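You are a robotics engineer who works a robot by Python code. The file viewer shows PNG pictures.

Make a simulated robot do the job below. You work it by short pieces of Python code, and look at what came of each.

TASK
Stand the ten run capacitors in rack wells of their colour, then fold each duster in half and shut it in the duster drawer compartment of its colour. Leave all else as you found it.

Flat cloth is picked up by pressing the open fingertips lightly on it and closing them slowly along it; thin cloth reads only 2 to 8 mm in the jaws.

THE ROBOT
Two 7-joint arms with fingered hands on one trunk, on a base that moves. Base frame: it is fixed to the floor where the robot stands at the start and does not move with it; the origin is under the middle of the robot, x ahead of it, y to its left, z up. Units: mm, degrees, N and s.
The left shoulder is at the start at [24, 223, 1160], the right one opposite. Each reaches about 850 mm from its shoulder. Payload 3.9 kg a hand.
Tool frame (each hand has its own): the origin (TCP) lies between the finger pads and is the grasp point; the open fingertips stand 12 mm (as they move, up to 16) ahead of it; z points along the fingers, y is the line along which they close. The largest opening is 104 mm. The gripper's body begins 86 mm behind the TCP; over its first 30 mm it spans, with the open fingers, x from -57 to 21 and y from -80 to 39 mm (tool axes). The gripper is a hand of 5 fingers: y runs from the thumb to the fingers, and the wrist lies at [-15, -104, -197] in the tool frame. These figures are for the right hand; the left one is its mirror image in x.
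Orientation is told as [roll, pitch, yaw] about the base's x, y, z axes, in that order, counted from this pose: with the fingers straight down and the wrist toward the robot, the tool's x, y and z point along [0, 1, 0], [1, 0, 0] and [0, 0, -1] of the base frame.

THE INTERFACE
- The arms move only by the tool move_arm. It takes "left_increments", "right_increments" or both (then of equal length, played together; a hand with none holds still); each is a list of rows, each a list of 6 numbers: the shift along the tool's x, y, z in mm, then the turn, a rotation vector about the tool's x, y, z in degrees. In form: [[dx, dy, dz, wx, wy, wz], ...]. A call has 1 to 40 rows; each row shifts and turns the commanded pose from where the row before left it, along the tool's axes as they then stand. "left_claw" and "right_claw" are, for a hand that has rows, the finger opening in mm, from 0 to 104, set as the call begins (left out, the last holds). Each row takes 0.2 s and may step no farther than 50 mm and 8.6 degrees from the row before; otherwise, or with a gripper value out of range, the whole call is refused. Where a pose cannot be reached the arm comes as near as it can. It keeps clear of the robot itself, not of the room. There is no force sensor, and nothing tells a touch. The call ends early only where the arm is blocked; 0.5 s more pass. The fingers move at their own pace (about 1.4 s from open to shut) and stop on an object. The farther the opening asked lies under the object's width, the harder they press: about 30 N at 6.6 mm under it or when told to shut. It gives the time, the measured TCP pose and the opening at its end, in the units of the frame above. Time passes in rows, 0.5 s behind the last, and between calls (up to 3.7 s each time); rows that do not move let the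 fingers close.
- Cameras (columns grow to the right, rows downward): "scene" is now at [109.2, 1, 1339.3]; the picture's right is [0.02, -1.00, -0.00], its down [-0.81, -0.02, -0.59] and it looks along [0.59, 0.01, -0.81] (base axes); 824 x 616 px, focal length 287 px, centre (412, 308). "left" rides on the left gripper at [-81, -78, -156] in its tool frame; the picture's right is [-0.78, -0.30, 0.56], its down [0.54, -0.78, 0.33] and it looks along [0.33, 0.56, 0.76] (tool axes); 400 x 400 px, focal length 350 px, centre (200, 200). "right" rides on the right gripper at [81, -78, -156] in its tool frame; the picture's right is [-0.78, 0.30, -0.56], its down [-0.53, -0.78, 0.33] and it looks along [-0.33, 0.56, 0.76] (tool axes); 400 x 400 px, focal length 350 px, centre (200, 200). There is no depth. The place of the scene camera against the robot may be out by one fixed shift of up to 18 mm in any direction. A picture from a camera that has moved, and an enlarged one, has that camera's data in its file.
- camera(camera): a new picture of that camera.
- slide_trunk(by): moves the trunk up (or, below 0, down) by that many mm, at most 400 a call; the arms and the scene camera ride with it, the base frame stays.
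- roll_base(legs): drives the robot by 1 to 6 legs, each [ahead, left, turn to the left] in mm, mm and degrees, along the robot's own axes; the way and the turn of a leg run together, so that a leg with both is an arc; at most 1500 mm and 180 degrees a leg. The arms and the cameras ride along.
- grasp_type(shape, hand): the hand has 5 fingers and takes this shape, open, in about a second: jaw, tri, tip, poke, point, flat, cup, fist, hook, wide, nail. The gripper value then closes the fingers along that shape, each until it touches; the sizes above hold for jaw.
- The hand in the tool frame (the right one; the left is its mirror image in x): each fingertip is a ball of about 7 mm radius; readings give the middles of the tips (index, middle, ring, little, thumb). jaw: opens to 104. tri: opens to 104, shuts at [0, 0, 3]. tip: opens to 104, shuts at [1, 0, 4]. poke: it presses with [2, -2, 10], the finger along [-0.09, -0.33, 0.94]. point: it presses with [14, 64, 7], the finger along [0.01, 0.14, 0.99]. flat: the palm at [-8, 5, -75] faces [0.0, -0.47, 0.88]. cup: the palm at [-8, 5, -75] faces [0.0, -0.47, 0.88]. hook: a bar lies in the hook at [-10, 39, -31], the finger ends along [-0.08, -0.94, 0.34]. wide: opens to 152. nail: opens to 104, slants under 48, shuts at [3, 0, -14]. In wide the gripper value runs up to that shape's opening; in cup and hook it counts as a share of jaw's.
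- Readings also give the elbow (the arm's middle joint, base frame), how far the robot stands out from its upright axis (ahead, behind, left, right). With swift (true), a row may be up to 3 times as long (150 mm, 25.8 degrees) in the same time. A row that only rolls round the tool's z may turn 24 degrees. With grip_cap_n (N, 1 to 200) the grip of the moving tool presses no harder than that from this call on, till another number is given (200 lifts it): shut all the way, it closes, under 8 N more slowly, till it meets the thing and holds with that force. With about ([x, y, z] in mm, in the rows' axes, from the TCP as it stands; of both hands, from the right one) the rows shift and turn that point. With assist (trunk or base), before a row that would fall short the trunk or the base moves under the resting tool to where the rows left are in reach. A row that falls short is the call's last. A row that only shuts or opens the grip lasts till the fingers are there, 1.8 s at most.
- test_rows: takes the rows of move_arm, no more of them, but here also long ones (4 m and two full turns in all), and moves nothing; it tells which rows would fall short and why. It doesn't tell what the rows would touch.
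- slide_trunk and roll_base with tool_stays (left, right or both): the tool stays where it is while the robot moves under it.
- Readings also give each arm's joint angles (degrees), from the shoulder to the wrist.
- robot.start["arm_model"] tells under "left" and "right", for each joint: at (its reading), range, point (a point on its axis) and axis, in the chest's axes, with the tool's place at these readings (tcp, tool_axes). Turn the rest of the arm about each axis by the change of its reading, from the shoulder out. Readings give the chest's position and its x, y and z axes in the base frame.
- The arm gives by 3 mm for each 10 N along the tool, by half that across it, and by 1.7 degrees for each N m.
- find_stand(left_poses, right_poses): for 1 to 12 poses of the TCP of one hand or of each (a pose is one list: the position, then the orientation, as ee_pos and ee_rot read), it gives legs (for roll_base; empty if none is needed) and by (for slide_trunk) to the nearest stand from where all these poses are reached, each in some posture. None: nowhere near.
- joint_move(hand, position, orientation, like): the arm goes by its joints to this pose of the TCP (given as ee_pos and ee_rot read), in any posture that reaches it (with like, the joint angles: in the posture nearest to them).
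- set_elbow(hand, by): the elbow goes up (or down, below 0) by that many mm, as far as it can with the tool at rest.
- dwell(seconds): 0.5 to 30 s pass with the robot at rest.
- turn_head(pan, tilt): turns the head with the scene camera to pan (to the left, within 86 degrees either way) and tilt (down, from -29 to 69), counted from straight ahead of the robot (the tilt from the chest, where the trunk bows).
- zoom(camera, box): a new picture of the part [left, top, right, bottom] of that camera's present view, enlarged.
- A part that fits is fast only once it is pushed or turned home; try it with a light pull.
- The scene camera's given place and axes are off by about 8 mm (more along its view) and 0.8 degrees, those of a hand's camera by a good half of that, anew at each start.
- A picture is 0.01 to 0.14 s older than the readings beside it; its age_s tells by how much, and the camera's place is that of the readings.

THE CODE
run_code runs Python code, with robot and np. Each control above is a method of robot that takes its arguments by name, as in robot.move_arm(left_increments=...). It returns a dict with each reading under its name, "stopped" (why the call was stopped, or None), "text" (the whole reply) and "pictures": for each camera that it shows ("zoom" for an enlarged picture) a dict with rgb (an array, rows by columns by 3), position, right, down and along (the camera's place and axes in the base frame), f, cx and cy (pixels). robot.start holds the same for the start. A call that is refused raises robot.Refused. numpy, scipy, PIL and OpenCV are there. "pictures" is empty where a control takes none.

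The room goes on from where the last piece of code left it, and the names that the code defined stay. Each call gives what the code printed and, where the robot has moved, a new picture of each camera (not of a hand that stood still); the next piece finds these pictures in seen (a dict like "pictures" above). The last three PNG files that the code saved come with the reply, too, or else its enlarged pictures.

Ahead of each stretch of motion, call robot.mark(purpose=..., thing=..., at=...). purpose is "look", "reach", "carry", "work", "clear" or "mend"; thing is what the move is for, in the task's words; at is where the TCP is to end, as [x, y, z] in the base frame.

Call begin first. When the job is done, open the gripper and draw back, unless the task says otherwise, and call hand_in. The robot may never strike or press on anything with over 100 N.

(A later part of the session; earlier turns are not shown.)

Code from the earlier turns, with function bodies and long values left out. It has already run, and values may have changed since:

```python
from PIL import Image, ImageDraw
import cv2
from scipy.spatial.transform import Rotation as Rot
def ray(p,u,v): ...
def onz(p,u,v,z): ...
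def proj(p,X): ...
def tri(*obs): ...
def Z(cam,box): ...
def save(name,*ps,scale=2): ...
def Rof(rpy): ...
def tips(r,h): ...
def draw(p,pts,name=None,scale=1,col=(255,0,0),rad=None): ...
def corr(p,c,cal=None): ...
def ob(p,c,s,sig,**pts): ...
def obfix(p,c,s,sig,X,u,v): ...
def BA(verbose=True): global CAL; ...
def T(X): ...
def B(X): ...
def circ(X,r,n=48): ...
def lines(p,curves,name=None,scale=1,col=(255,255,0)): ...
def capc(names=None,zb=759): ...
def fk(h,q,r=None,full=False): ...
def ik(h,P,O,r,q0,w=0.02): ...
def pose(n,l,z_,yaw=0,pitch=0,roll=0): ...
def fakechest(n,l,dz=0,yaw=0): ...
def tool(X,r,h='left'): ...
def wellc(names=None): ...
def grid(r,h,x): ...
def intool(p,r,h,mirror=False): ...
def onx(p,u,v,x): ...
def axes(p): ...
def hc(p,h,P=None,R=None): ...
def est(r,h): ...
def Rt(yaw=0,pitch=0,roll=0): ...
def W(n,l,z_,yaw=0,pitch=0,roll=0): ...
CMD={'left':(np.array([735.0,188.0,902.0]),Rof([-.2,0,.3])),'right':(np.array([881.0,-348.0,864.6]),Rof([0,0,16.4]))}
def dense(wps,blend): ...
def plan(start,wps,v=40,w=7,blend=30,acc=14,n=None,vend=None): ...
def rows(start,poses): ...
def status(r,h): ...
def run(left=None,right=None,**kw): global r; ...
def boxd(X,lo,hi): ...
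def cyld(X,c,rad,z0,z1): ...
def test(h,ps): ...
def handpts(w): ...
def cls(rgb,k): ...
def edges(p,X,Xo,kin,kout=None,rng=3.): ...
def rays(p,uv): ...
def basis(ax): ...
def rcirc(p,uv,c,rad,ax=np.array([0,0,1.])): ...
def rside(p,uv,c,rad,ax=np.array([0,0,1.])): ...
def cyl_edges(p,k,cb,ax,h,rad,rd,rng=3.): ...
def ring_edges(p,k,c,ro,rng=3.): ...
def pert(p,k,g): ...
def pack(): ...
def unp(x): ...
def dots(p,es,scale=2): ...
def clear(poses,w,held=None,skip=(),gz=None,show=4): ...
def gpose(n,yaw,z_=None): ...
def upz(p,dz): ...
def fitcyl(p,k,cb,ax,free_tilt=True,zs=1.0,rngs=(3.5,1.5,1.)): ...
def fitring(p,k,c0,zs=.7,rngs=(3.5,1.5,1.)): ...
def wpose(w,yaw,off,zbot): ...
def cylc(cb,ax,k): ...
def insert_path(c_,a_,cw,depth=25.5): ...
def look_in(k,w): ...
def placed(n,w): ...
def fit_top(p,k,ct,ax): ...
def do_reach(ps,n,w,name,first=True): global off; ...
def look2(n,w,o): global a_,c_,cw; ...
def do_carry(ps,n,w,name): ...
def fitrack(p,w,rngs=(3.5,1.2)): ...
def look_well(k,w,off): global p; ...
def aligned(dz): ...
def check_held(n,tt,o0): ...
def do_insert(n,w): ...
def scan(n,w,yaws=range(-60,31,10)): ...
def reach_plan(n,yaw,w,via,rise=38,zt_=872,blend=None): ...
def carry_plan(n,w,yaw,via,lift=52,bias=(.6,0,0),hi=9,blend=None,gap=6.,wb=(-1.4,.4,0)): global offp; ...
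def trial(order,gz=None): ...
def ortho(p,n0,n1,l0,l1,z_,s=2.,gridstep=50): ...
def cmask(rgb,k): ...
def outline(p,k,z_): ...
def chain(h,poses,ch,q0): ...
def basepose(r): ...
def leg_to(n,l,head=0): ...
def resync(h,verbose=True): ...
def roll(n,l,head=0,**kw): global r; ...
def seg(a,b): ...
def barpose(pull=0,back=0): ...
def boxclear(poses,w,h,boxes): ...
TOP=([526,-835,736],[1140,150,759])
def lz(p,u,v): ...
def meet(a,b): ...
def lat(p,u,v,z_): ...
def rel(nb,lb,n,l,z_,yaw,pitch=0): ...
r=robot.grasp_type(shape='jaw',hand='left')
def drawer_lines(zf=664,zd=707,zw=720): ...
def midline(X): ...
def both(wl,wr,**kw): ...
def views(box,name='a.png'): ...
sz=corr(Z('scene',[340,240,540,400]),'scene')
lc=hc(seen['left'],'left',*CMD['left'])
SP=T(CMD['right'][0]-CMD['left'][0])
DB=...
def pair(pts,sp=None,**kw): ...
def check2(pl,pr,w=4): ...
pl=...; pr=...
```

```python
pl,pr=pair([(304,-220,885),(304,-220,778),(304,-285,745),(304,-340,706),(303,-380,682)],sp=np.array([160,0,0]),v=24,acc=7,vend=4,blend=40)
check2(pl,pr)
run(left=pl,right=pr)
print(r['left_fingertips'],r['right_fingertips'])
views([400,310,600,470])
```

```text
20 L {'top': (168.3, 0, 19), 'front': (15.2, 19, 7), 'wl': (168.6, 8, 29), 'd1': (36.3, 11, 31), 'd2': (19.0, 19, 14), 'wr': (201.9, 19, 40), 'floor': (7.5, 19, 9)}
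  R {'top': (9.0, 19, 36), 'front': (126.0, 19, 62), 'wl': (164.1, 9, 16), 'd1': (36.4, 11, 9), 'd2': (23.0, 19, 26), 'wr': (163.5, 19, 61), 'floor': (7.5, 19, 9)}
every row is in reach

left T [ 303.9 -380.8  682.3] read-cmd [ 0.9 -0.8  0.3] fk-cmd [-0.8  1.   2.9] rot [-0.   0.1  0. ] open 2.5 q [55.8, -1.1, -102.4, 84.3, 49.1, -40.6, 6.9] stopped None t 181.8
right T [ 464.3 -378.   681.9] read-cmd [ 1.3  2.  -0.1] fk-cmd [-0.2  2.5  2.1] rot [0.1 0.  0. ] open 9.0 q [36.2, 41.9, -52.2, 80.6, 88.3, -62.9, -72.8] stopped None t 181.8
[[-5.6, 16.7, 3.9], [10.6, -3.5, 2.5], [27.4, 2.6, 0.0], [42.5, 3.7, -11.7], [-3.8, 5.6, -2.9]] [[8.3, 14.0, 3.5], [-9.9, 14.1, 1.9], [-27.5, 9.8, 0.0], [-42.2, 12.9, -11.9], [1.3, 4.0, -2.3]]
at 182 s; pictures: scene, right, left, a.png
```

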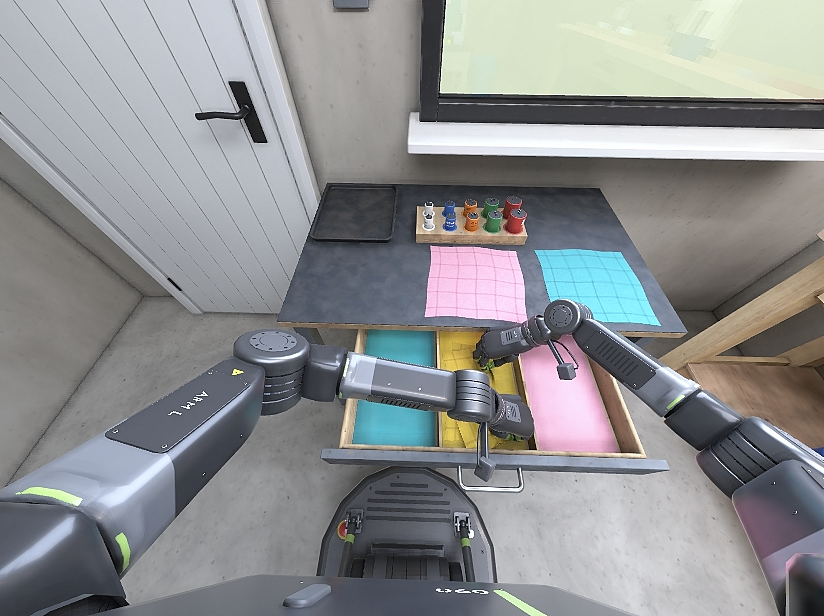

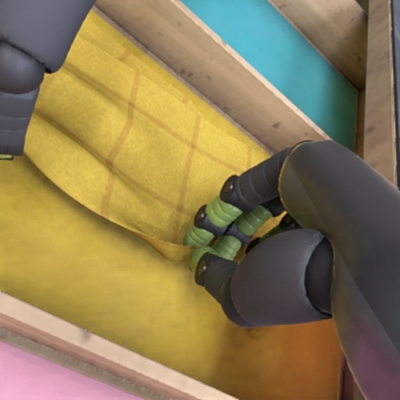

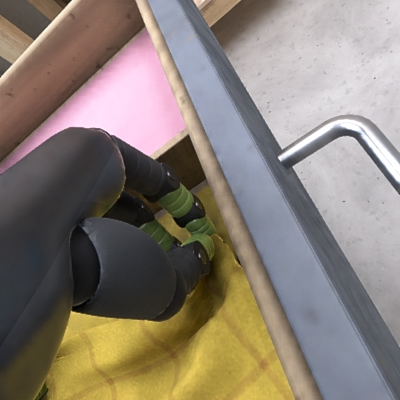

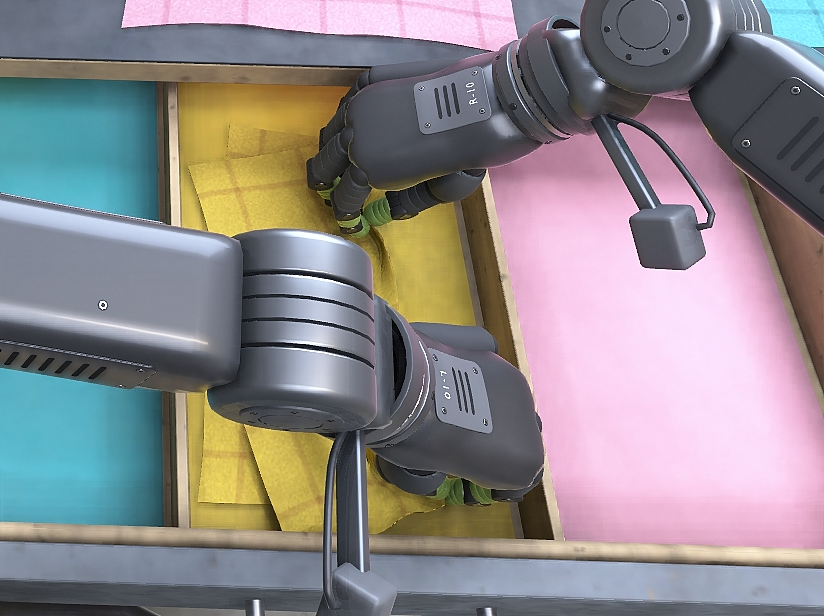

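```python
pl,pr=pair([(303,-383,700),(305,-395,790),(365,-470,850)],sp=np.array([160,0,0]),v=34,acc=9,blend=40)
check2(pl,pr,34)
robot.mark(purpose='clear',thing='yellow duster',at=pl[-1][0].round().tolist())
run(left=[CMD['left']]*3+pl[:7],right=[CMD['right']]*3+pr[:7],left_claw=34,right_claw=34) if False else None
```

```text
10 L {'top': (168.1, 9, 19), 'front': (15.3, 0, 7), 'wl': (224.6, 0, 61), 'd1': (89.2, 0, 26), 'd2': (11.6, 0, 16), 'wr': (180.8, 9, 9), 'floor': (14.0, 0, 9)}
  R {'top': (10.9, 0, 36), 'front': (130.7, 0, 62), 'wl': (278.0, 0, 40), 'd1': (87.0, 0, 15), 'd2': (15.7, 0, 28), 'wr': (167.6, 0, 61), 'floor': (14.0, 0, 9)}
every row is in reach
at 182 s; pictures: scene
```

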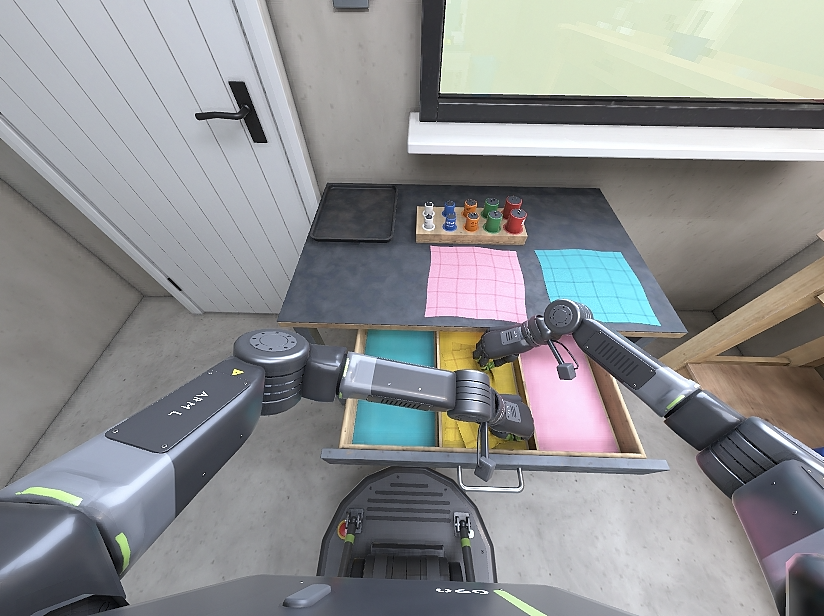

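```python
pl,pr=pair([(303,-382,705),(305,-378,790),(408,-220,850)],sp=np.array([160,0,0]),v=38,acc=9,blend=45)
check2(pl,pr,34)
robot.mark(purpose='clear',thing='yellow duster',at=pl[-1][0].round().tolist())
run(left=[CMD['left']]*3+pl,right=[CMD['right']]*3+pr,left_claw=34,right_claw=34)
Sy=corr(Z('scene',[405,320,595,462]),'scene');Image.fromarray(Sy['rgb']).save('a.png')
Image.fromarray(ortho(Sy,250,580,-460,-220,668,2.8)).save('b.png')
```

```text
12 L {'top': (132.5, 11, 19), 'front': (15.3, 0, 7), 'wl': (183.9, 11, 31), 'd1': (88.6, 0, 26), 'd2': (12.2, 0, 16), 'wr': (202.5, 0, 40), 'floor': (14.1, 0, 9)}
  R {'top': (10.9, 0, 36), 'front': (130.7, 0, 62), 'wl': (184.5, 11, 9), 'd1': (86.4, 0, 15), 'd2': (16.3, 0, 28), 'wr': (168.1, 0, 61), 'floor': (14.0, 0, 9)}
every row is in reach

left T [ 410.3 -220.   849.5] read-cmd [ 2.3  0.  -0.5] fk-cmd [-0.2  1.4  1.9] rot [-0.   0.1  0.1] open 34.7 q [75.6, 27.7, -89.9, 106.8, 80.5, -50.6, -12.4] stopped None t 186.5
right T [ 568.5 -218.7  850.1] read-cmd [0.5 1.3 0.1] fk-cmd [-1.3  1.2  2. ] rot [-0.  -0.   0.1] open 35.6 q [61.4, 19.8, -54.2, 71.4, 82.2, -76.5, -51.3] stopped None t 186.5
at 187 s; pictures: scene, right, left, a.png, b.png
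```

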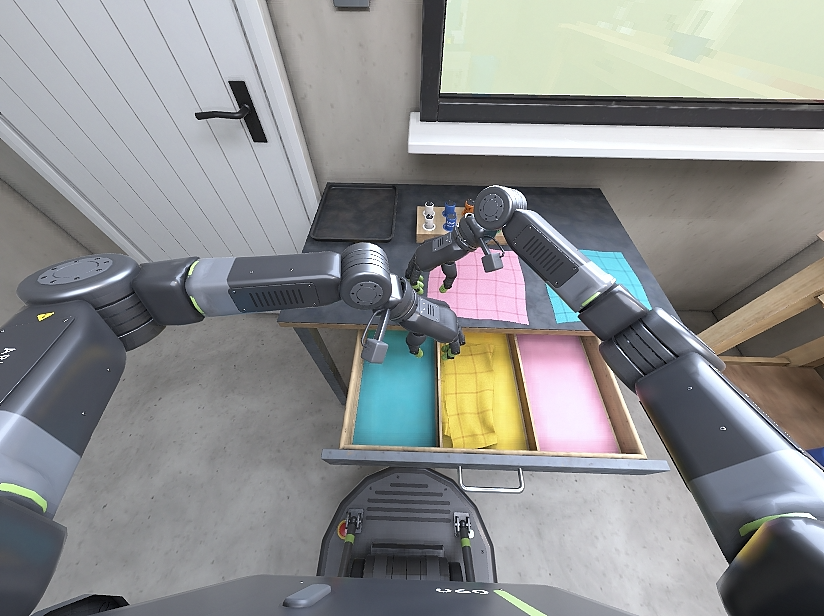

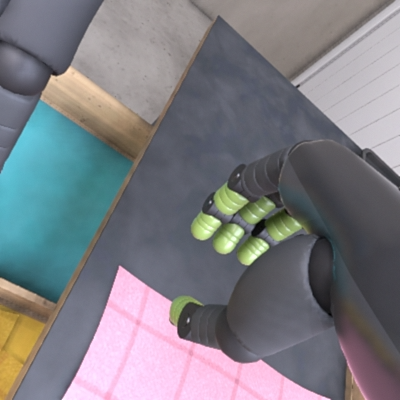

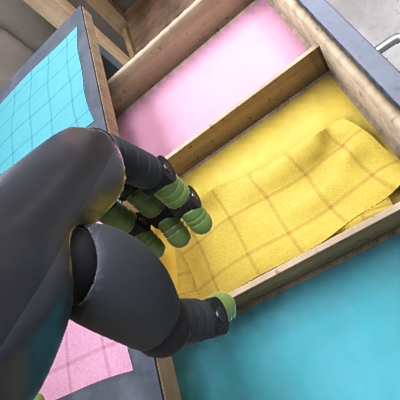

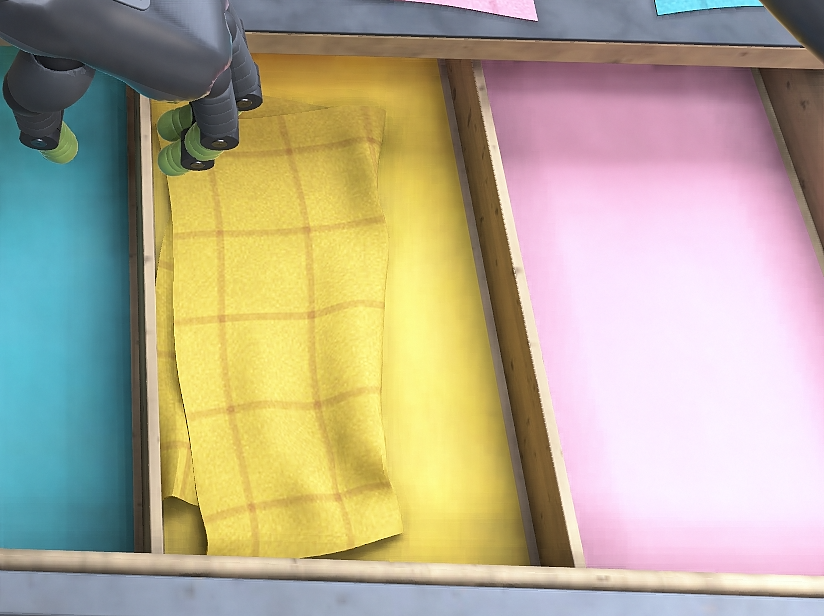

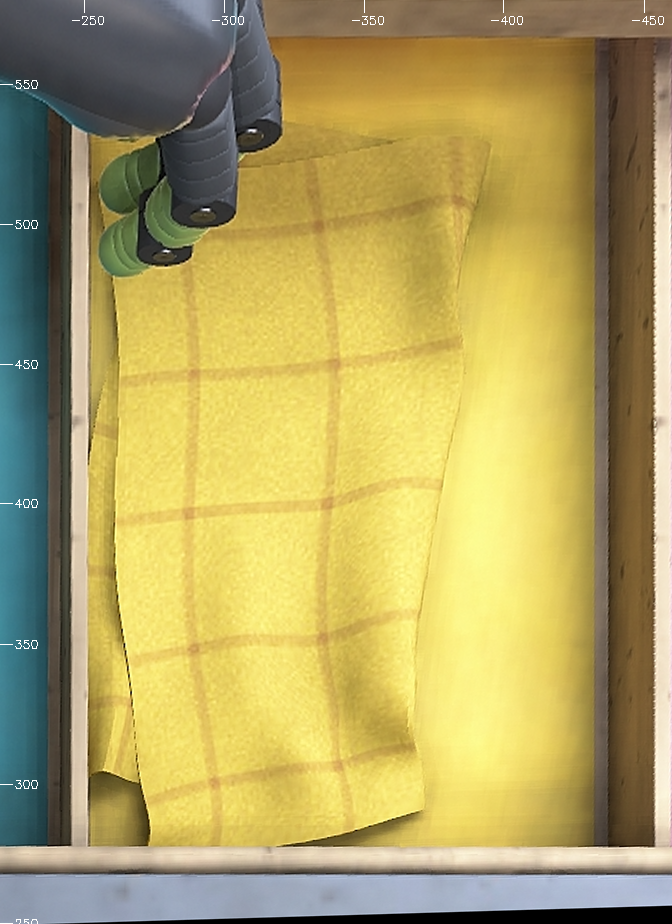

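```python
robot.mark(purpose='reach',thing='pink duster',at=B([575,-339,770]).round().tolist())
roll(205,-305)
def handortho(n0,n1,l0,l1,z_,s=2.6,marks=()):
    ims=[]
    for h in ('left','right'):
        p=hc(robot.camera(camera=h)['pictures'][h],h,*CMD[h]);im=ortho(p,n0,n1,l0,l1,z_,s,25)
        for n,l in marks: cv2.drawMarker(im,(int((l1-l)*s),int((n1-n)*s)),(255,0,0),cv2.MARKER_CROSS,14,1)
        ims.append(im)
    return np.hstack(ims)
Image.fromarray(handortho(520,820,-490,-200,762,marks=[(575,-339),(738,-353)])).save('a.png')
```

```text
leg [166.6, -125.2, 0.05] base [ 208.04 -304.9     0.  ] -0.04999999999999716 took 1.5 None
left T [ 578.7 -348.8  849.1] read-cmd [-0.1 -0.8 -0.2] fk-cmd [-0.5  0.8  1.7] rot [-0. -0.  0.] open 34.7 q [75.7, 28.0, -90.0, 107.5, 80.1, -50.7, -11.9] stopped None t 188.0
right T [ 737.8 -348.4  848.7] read-cmd [ 0.  -0.3 -1. ] fk-cmd [-0.8  0.3  1. ] rot [-0. -0. -0.] open 35.6 q [61.3, 20.0, -54.3, 72.2, 82.1, -76.5, -50.7] stopped None t 188.0
at 188 s; pictures: scene, right, left, a.png
```

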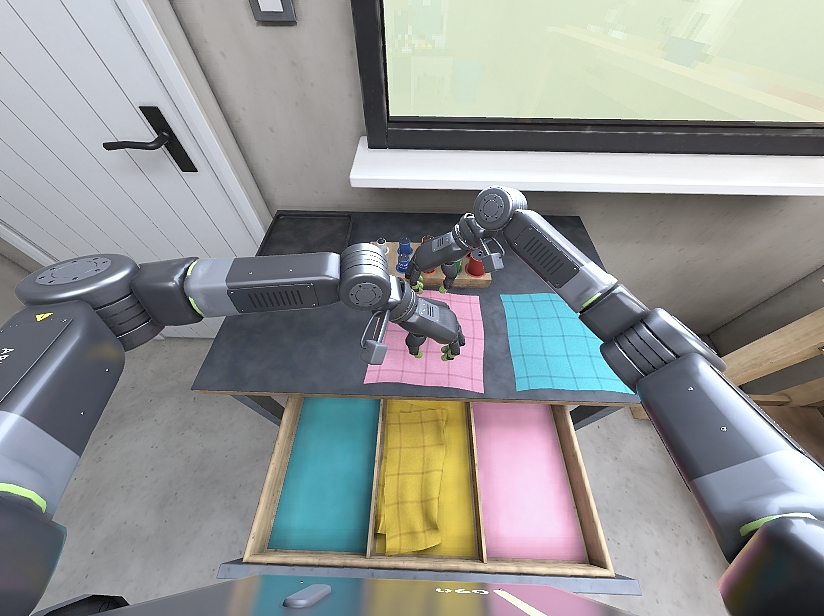

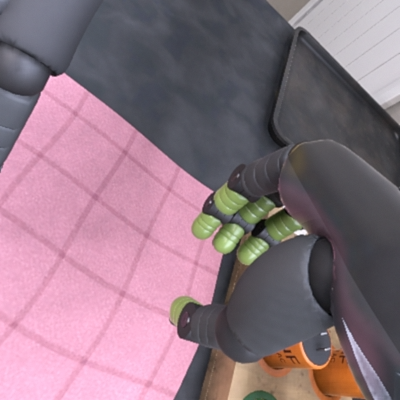

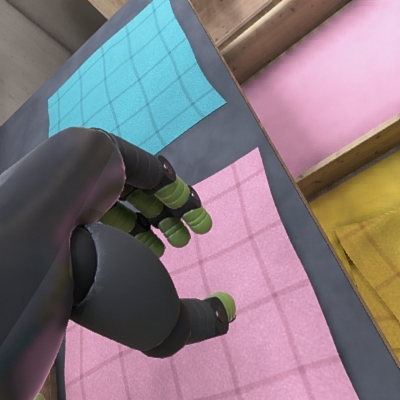

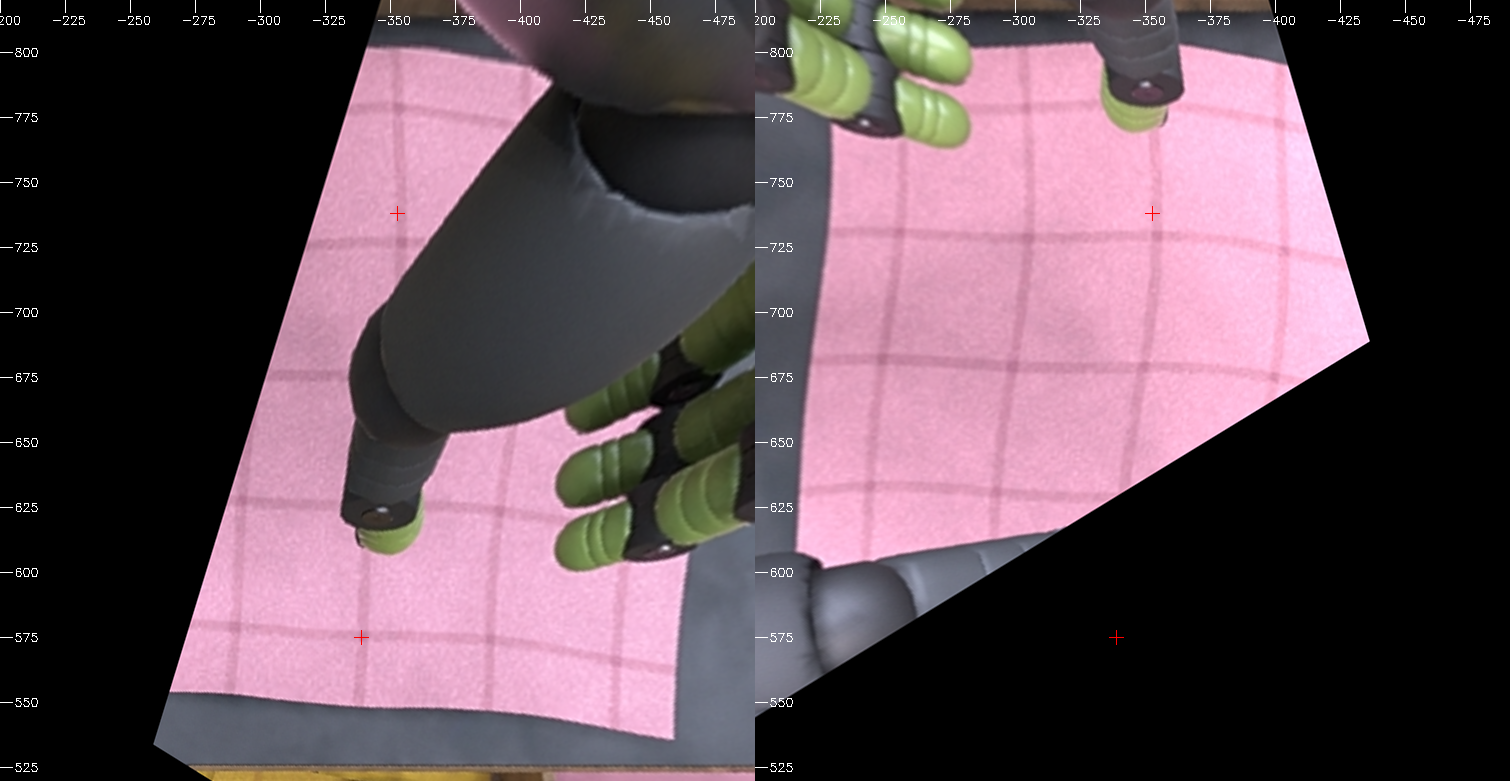

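```python
SY2=corr(Z('scene',[345,390,575,562]),'scene');Image.fromarray(ortho(SY2,250,560,-460,-220,668,2.8)).save('c.png')
def PP(n,l,yaw,z_=771.,tilt=-1.):
    P,R=W(n,l,z_,yaw);return P,R@Rot.from_euler('x',tilt,degrees=True).as_matrix()
pl,pr=both([PP(575,-339.5,-93)],[PP(738,-354.5,86.5)],v=25,acc=10,vend=4);print(len(pl))
run(left=pl,right=pr,left_claw=46,right_claw=46,grip_cap_n=30)
print(r['left_fingertips'],r['right_fingertips'])
robot.mark(purpose='work',thing='pink duster',at=CMD['left'][0].round().tolist())
def step(w,dz=0):
    run(left=[upz(CMD['left'],dz)],right=[upz(CMD['right'],dz)],left_claw=w,right_claw=w)
    for h in ('left','right'): print('   ',h,np.array(r[h+'_fingertips'])[[0,1,2,4]].round(1).tolist())
step(36);step(26)
views([340,270,510,400])
save('b.png',Z('left',[100,140,320,360]),Z('right',[80,140,300,360]))
```

```text
7
left T [ 573.9 -338.7  772.4] read-cmd [-1.1  0.8  1.4] fk-cmd [-1.7  1.5  3.2] rot [ 0.1 -0.4  0.4] open 45.4 q [67.2, 27.7, -92.7, 100.4, 79.2, -44.3, -24.4] stopped None t 189.9
right T [ 735.8 -353.1  772.5] read-cmd [-2.2  1.4  1.5] fk-cmd [-2.5  2.9  3.3] rot [-0.3  0.   0.1] open 45.9 q [54.8, 18.6, -54.3, 65.2, 80.2, -69.2, -57.6] stopped None t 189.9
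[[-5.6, 29.5, 4.2], [11.3, 30.0, 4.1], [28.1, 30.0, 0.4], [42.9, 33.4, -12.5], [0.6, -29.6, 2.5]] [[6.5, 30.0, 3.9], [-10.7, 29.8, 2.5], [-27.7, 31.6, -0.1], [-43.4, 33.2, -11.7], [-0.1, -29.8, 3.8]]
left T [ 573.9 -338.5  771.9] read-cmd [-1.1  1.   0.9] fk-cmd [-1.8  2.1  2.4] rot [ 0.  -0.2  0.4] open 19.7 q [67.1, 27.8, -92.7, 100.4, 79.3, -44.2, -24.5] stopped None t 191.1
right T [ 735.9 -352.8  771.3] read-cmd [-2.1  1.7  0.3] fk-cmd [-2.9  3.7  1.8] rot [-0.3  0.   0.1] open 28.4 q [54.7, 18.5, -54.3, 65.1, 80.2, -69.2, -57.7] stopped None t 191.1
    left [[-5.5, 13.3, 2.0], [11.1, 16.5, 4.2], [28.7, 16.6, -0.4], [-2.2, -4.2, -0.6]]
    right [[6.1, 15.4, 2.0], [-10.7, 20.9, 2.9], [-28.0, 17.9, 0.4], [0.9, -10.5, -0.5]]
left T [ 573.9 -339.   772.4] read-cmd [-1.1  0.5  1.4] fk-cmd [-2.2  1.4  2.4] rot [ 0.  -0.2  0.4] open 27.5 q [67.1, 27.7, -92.7, 100.4, 79.2, -44.3, -24.4] stopped None t 192.7
right T [ 736.5 -351.7  771.1] read-cmd [-1.5  2.8  0.1] fk-cmd [-2.8  2.3  1.7] rot [-0.2  0.   0.1] open 22.6 q [54.7, 18.6, -54.3, 65.1, 80.2, -69.2, -57.7] stopped None t 192.7
    left [[-5.8, 22.4, 4.2], [10.3, 20.5, 3.9], [27.9, 20.3, 0.0], [-0.4, -20.1, 3.2]]
    right [[6.5, 18.1, 3.3], [-11.0, 19.1, 4.2], [-27.3, 20.0, -0.2], [0.2, -16.6, 2.2]]
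at 193 s; pictures: scene, right, left, c.png, a.png, b.png
```

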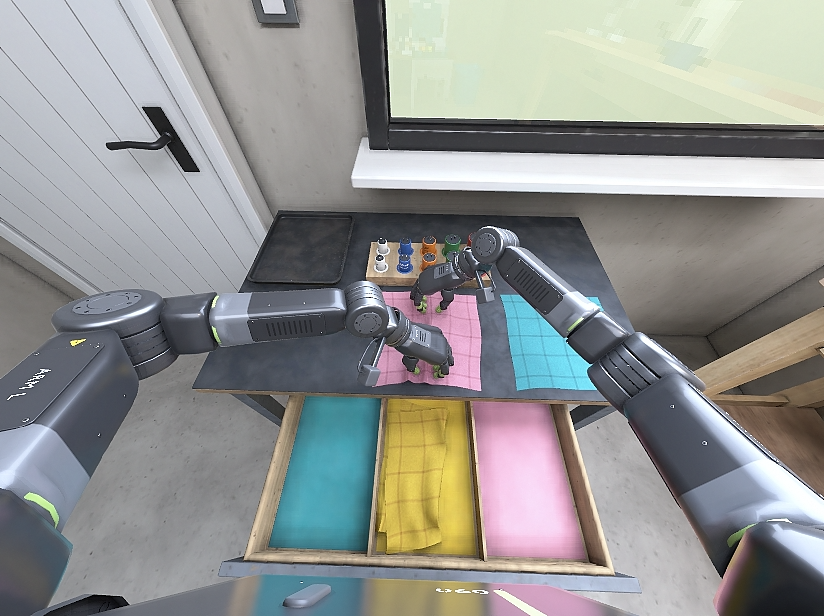

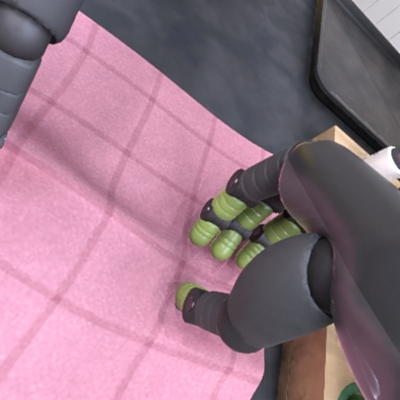

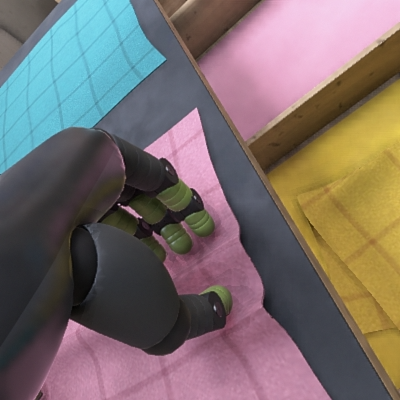

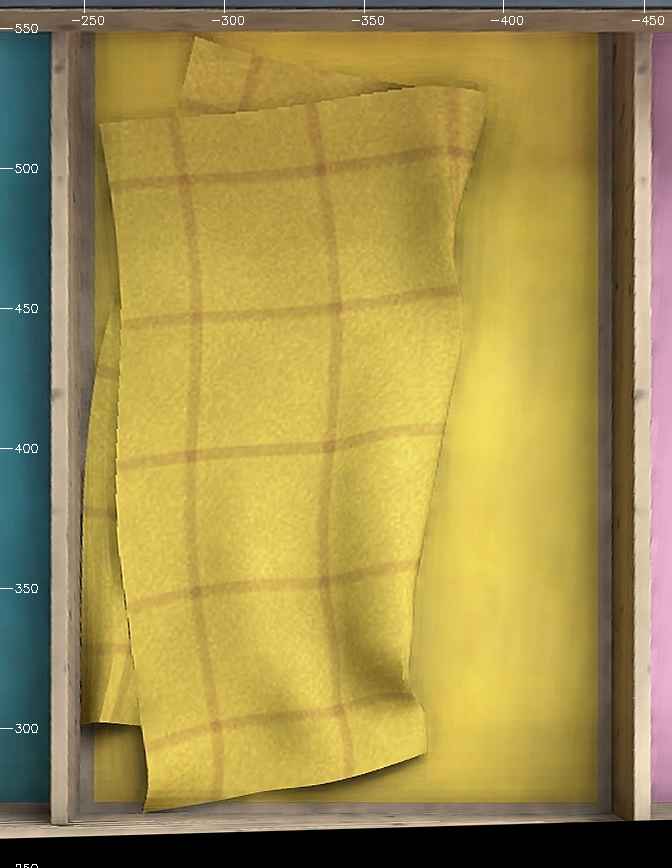

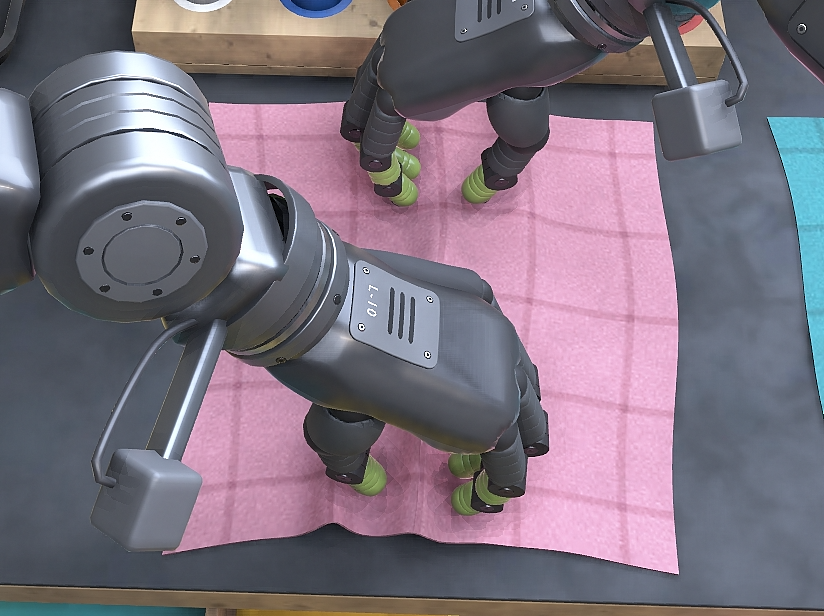

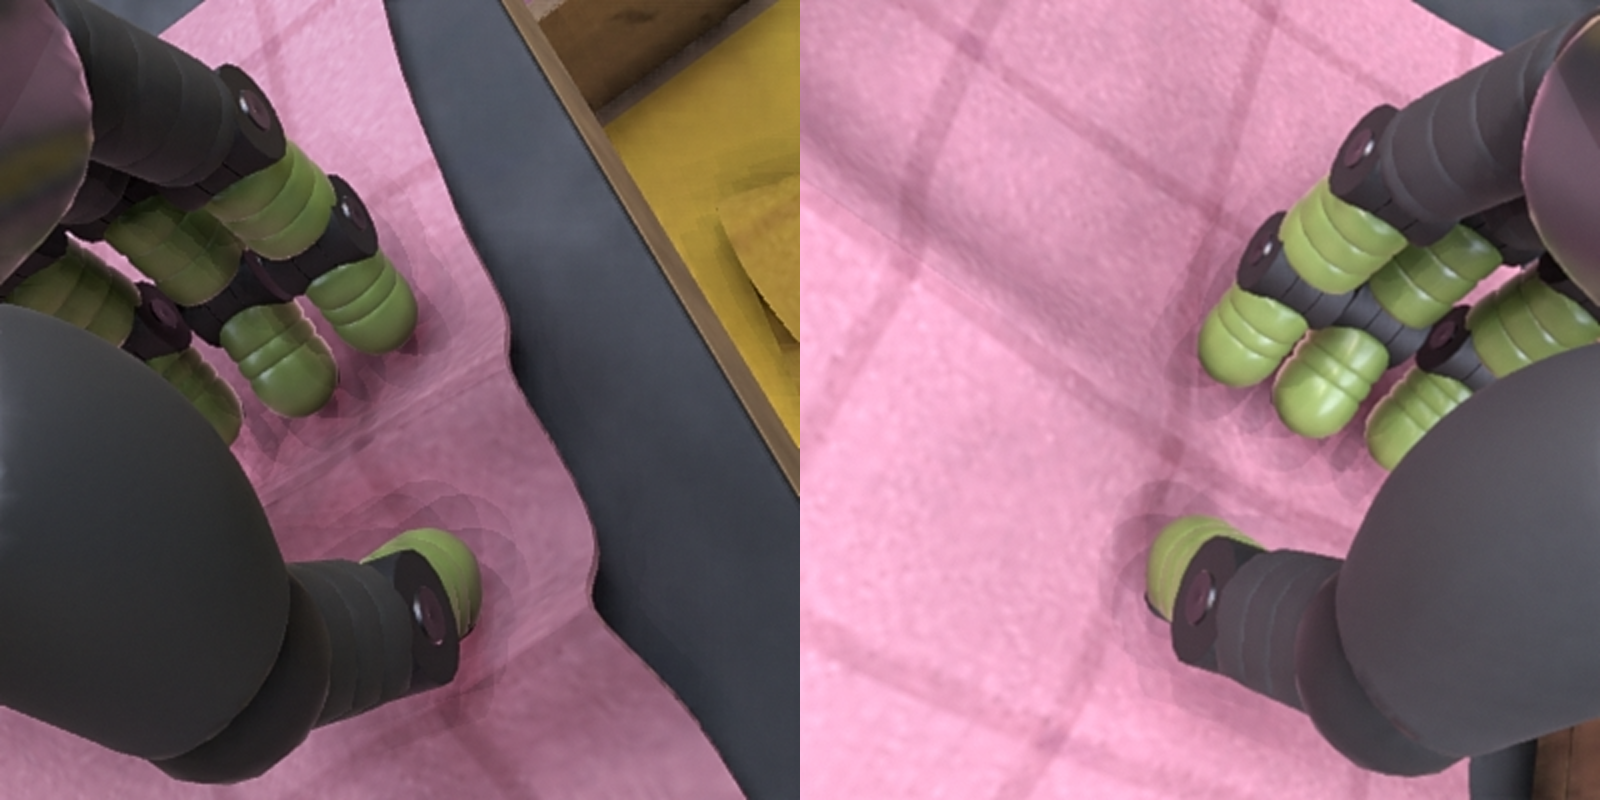

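```python
def step(w,dz=0,cap=None):
    kw={} if cap is None else dict(grip_cap_n=cap)
    run(left=[upz(CMD['left'],dz)],right=[upz(CMD['right'],dz)],left_claw=w,right_claw=w,**kw)
    for h in ('left','right'): print('   ',h,np.array(r[h+'_fingertips'])[[0,1,2,4]].round(1).tolist())
step(19,-.5,10);step(14)
views([340,270,510,400])
save('b.png',Z('left',[100,140,320,360]),Z('right',[80,140,300,360]))
```

```text
left T [ 573.9 -338.2  771.5] read-cmd [-1.1  1.3  1. ] fk-cmd [-1.6  1.7  1.9] rot [ 0.  -0.2  0.4] open 18.8 q [67.0, 27.7, -92.7, 100.2, 79.3, -44.2, -24.7] stopped None t 193.9
right T [ 735.6 -351.6  771. ] read-cmd [-2.4  2.9  0.5] fk-cmd [-2.7  2.3  2.2] rot [-0.3  0.   0.1] open 18.1 q [54.7, 18.6, -54.3, 65.1, 80.2, -69.2, -57.7] stopped None t 193.9
    left [[-5.9, 12.2, 2.6], [11.7, 12.8, 1.9], [28.2, 12.3, 0.1], [-0.6, -5.6, -0.1]]
    right [[5.8, 13.0, 3.7], [-11.3, 15.6, 3.1], [-28.1, 13.0, -0.5], [0.9, -9.5, 1.4]]
left T [ 575.  -337.   773.5] read-cmd [-0.   2.5  3. ] fk-cmd [-1.9  2.   2.9] rot [-0.1 -0.3  0.4] open 13.5 q [67.1, 27.8, -92.7, 100.4, 79.3, -44.2, -24.5] stopped None t 194.9
right T [ 735.5 -351.5  771. ] read-cmd [-2.5  3.   0.5] fk-cmd [-2.8  2.4  2.2] rot [-0.2  0.   0.1] open 10.9 q [54.7, 18.6, -54.3, 65.1, 80.2, -69.2, -57.8] stopped None t 194.9
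    left [[-6.5, 12.7, 4.1], [11.3, 13.7, 3.6], [27.8, 14.5, 0.1], [-0.3, -12.6, 3.1]]
    right [[6.2, 10.4, 3.2], [-11.2, 12.9, 3.6], [-27.9, 10.2, 0.3], [1.2, -5.8, 1.0]]
at 195 s; pictures: scene, right, left, a.png, b.png
```

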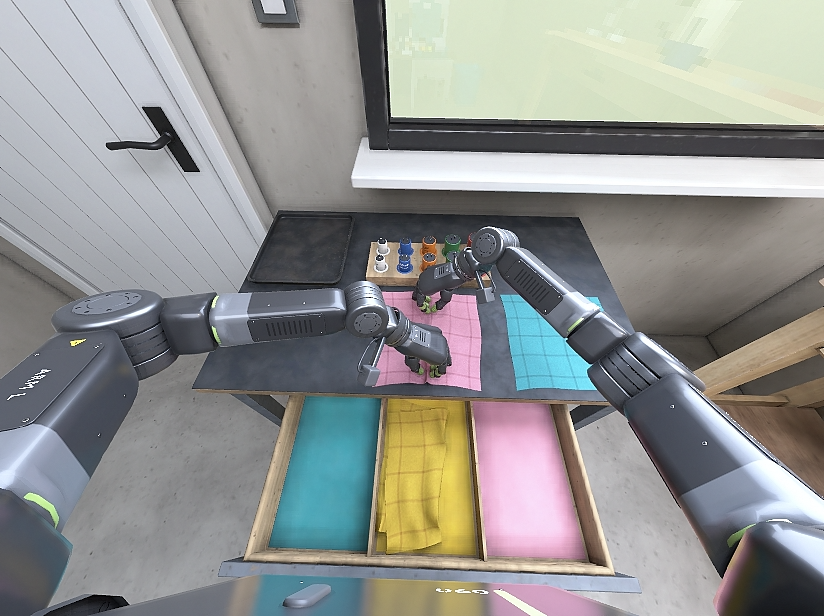

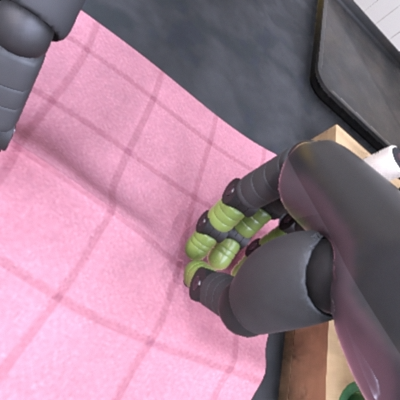

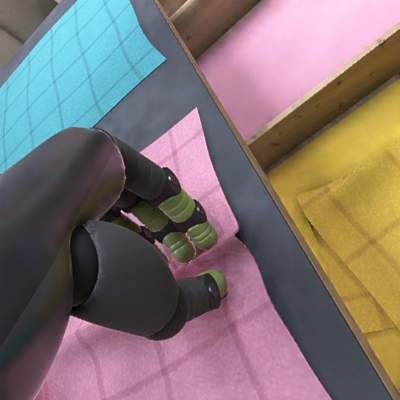

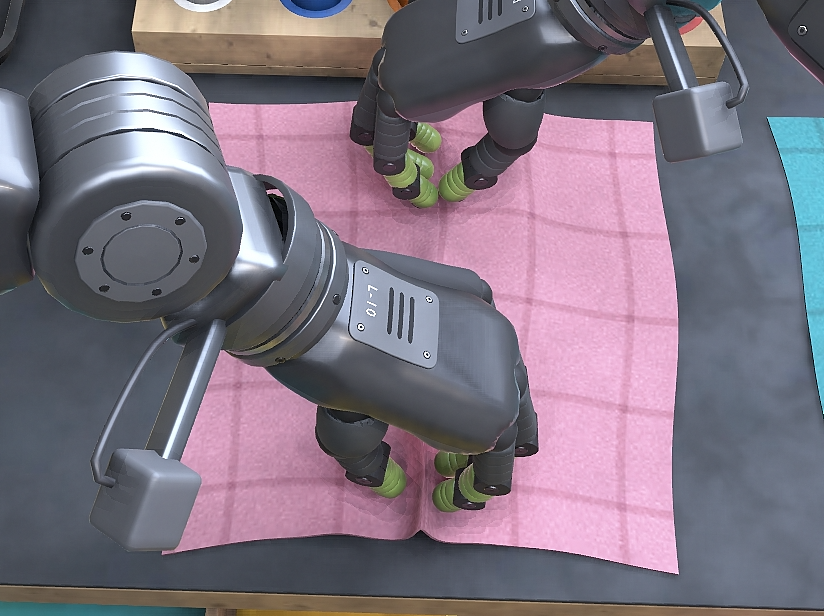

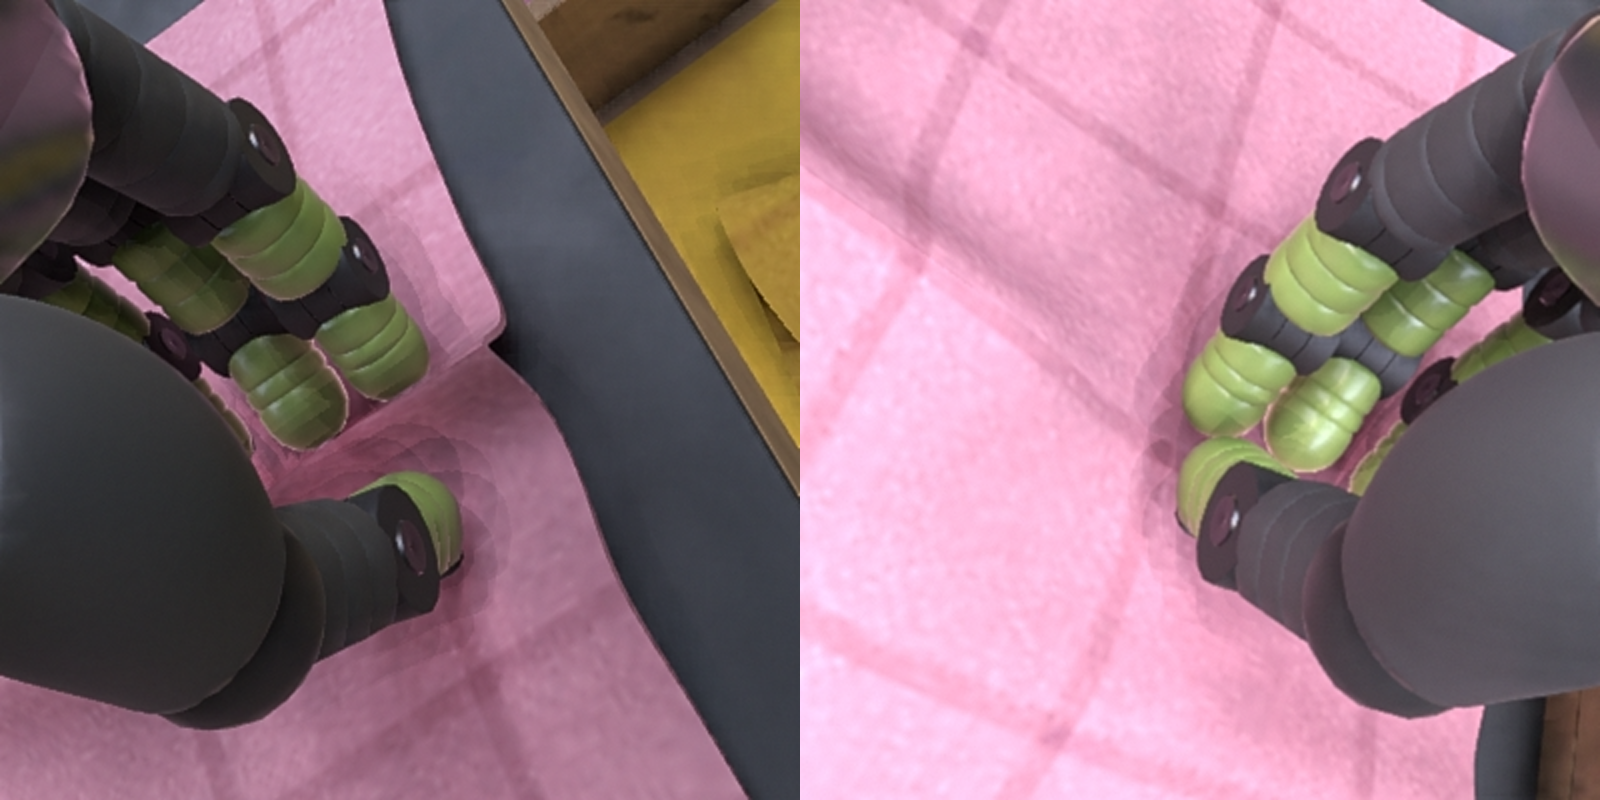

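```python
robot.mark(purpose='mend',thing='pink duster',at=CMD['left'][0].round().tolist())
al,ar=PP(575,-335.5,-93,779,-1.5),PP(738,-360,86.5,779,-1.5)
run(left=[upz(CMD['left'],6),al],right=[upz(CMD['right'],6),ar])
run(left=[al,al,al,upz(al,-5),upz(al,-8),upz(al,-9.5)],right=[ar,ar,ar,upz(ar,-5),upz(ar,-8.5),upz(ar,-10)],left_claw=46,right_claw=46,grip_cap_n=25)
for h in ('left','right'): print('   ',h,np.array(r[h+'_fingertips'])[[0,1,2,4]].round(1).tolist())
Sp0=corr(Z('scene',[340,270,510,400]),'scene');Image.fromarray(Sp0['rgb']).save('a.png')
save('b.png',Z('left',[100,140,320,360]),Z('right',[80,140,300,360]))
```

```text
left T [ 572.7 -333.8  779.7] read-cmd [-2.3  1.7  0.7] fk-cmd [-2.6  1.7  1.6] rot [ 0.1 -0.2  0.4] open 12.7 q [67.4, 28.9, -92.1, 101.6, 80.1, -44.5, -24.8] stopped None t 195.8
right T [ 736.9 -357.1  779. ] read-cmd [-1.1  2.9  0. ] fk-cmd [-2.6  2.5  0.8] rot [ 0.1 -0.1 -0.1] open 12.0 q [54.6, 19.7, -53.5, 66.4, 80.9, -69.7, -57.8] stopped None t 195.8
left T [ 573.2 -335.   772.7] read-cmd [-1.8  0.5  3.2] fk-cmd [-0.8  2.   3.7] rot [ 0.2 -0.5  0.4] open 45.9 q [66.7, 28.4, -92.3, 100.4, 79.9, -44.1, -25.6] stopped None t 198.1
right T [ 737.5 -356.6  773.5] read-cmd [-0.5  3.4  4.5] fk-cmd [-0.9  4.4  4.9] rot [ 0.  -0.2  0. ] open 45.5 q [54.4, 19.1, -53.6, 65.1, 80.7, -69.2, -58.7] stopped None t 198.1
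    left [[-6.4, 28.9, 3.7], [9.9, 29.2, 4.0], [28.8, 29.9, -0.8], [0.1, -31.9, 2.9]]
    right [[5.4, 30.1, 3.9], [-10.9, 30.0, 4.3], [-27.7, 31.3, 0.3], [0.2, -32.6, 3.3]]
at 198 s; pictures: scene, right, left, a.png, b.png
```

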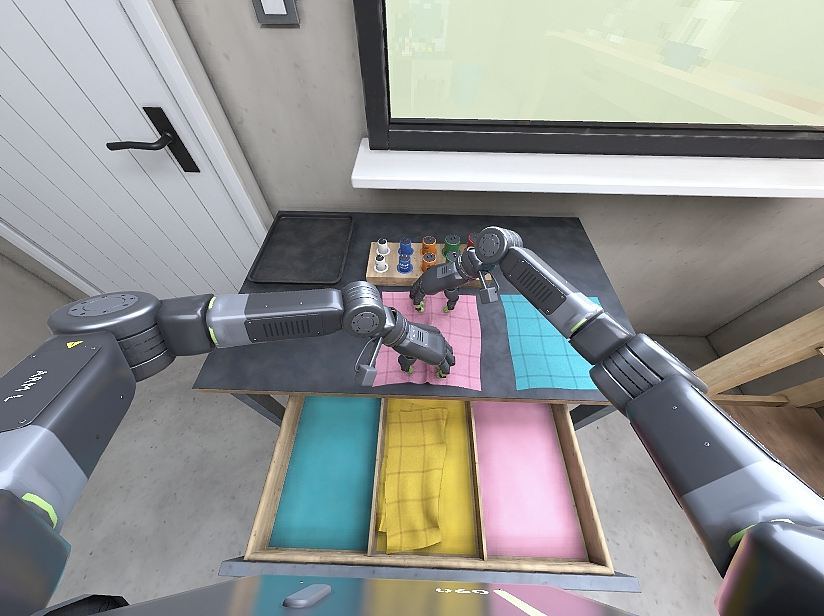

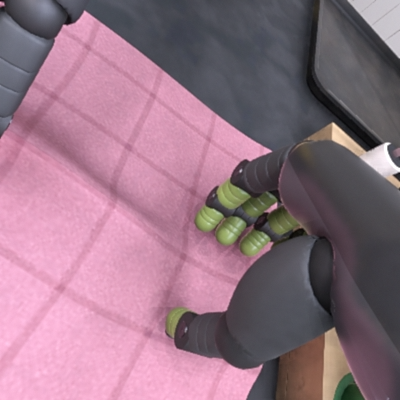

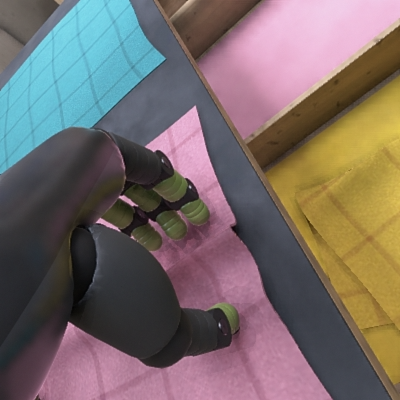

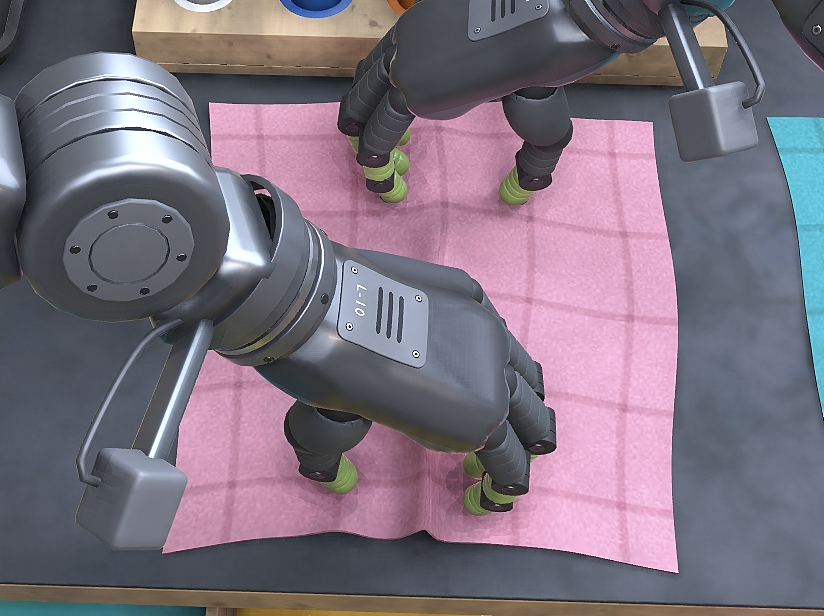

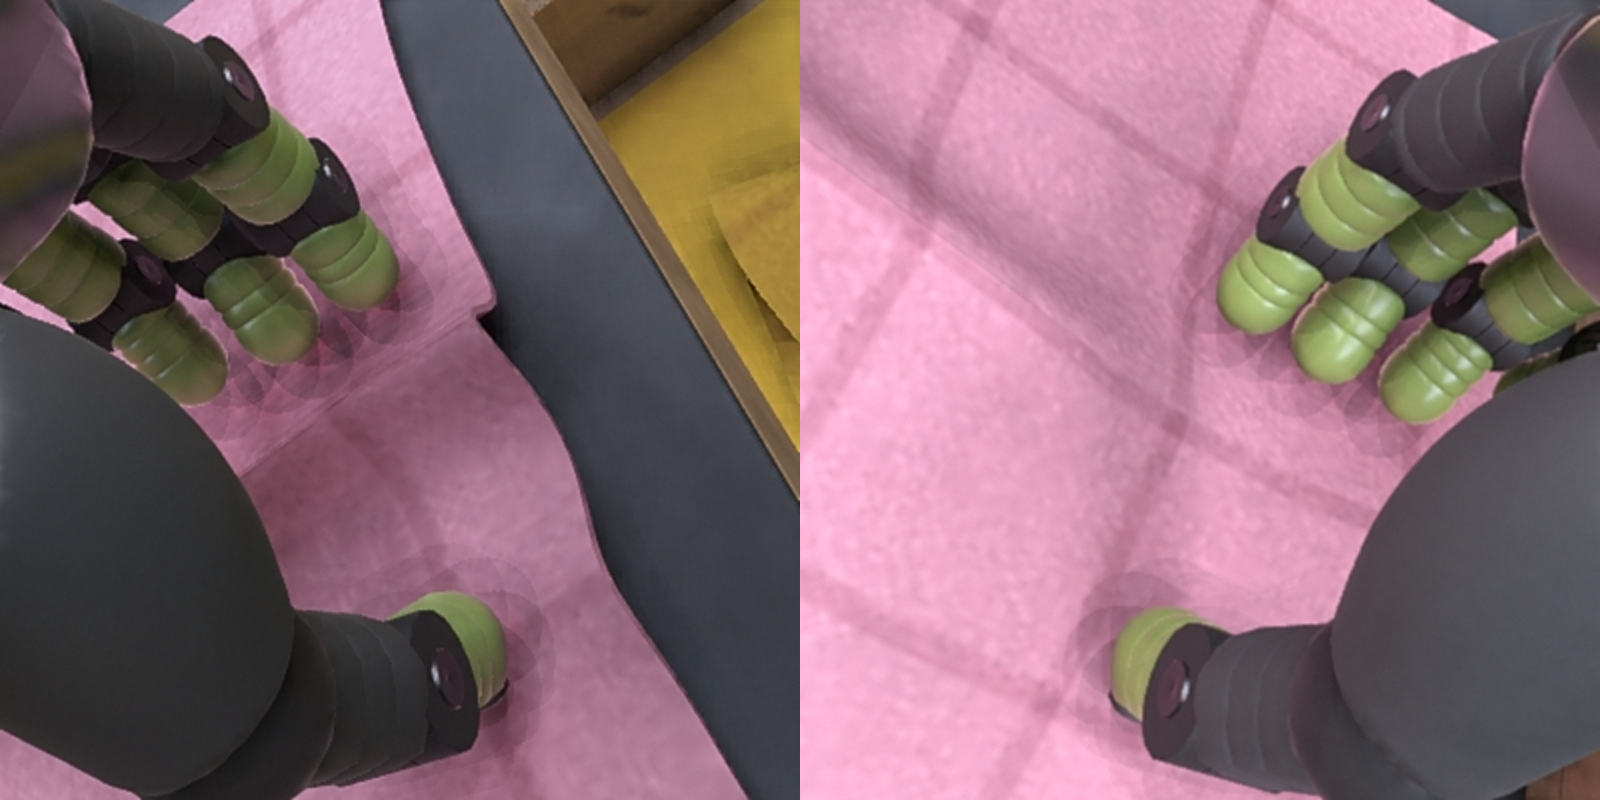

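```python
robot.mark(purpose='work',thing='pink duster',at=CMD['left'][0].round().tolist())
run(left=[CMD['left']]*4,right=[CMD['right']]*4,left_claw=0,right_claw=0,grip_cap_n=25)
for h in ('left','right'): print('   ',h,np.array(r[h+'_fingertips'])[[0,1,2,4]].round(1).tolist())
Sp1=corr(Z('scene',[340,270,510,400]),'scene');Image.fromarray(Sp1['rgb']).save('a.png')
save('b.png',Z('left',[100,140,320,360]),Z('right',[80,140,300,360]))
Image.fromarray(handortho(520,820,-490,-200,762,marks=[T(tips(r,h)[[0,4]].mean(0))[:2] for h in ('left','right')])).save('c.png')
```

```text
left T [ 574.2 -334.9  772.4] read-cmd [-0.8  0.6  2.9] fk-cmd [-1.3  2.9  2.8] rot [ 0.3 -0.4  0.4] open 15.7 q [66.7, 28.5, -92.4, 100.5, 79.8, -44.1, -25.5] stopped None t 200.2
right T [ 737.8 -356.8  773.3] read-cmd [-0.2  3.2  4.3] fk-cmd [-0.4  4.1  4.8] rot [-0.  -0.2  0. ] open 7.1 q [54.5, 19.1, -53.7, 65.1, 80.6, -69.2, -58.6] stopped None t 200.2
    left [[-6.2, 12.1, 2.8], [10.8, 1.0, 2.9], [27.3, 3.5, -0.4], [-0.1, -23.6, 2.0]]
    right [[6.3, -1.6, 2.0], [-10.7, 0.0, 4.1], [-29.1, 0.1, 0.3], [-0.3, -31.0, 3.1]]
at 201 s; pictures: scene, right, left, a.png, b.png, c.png
```

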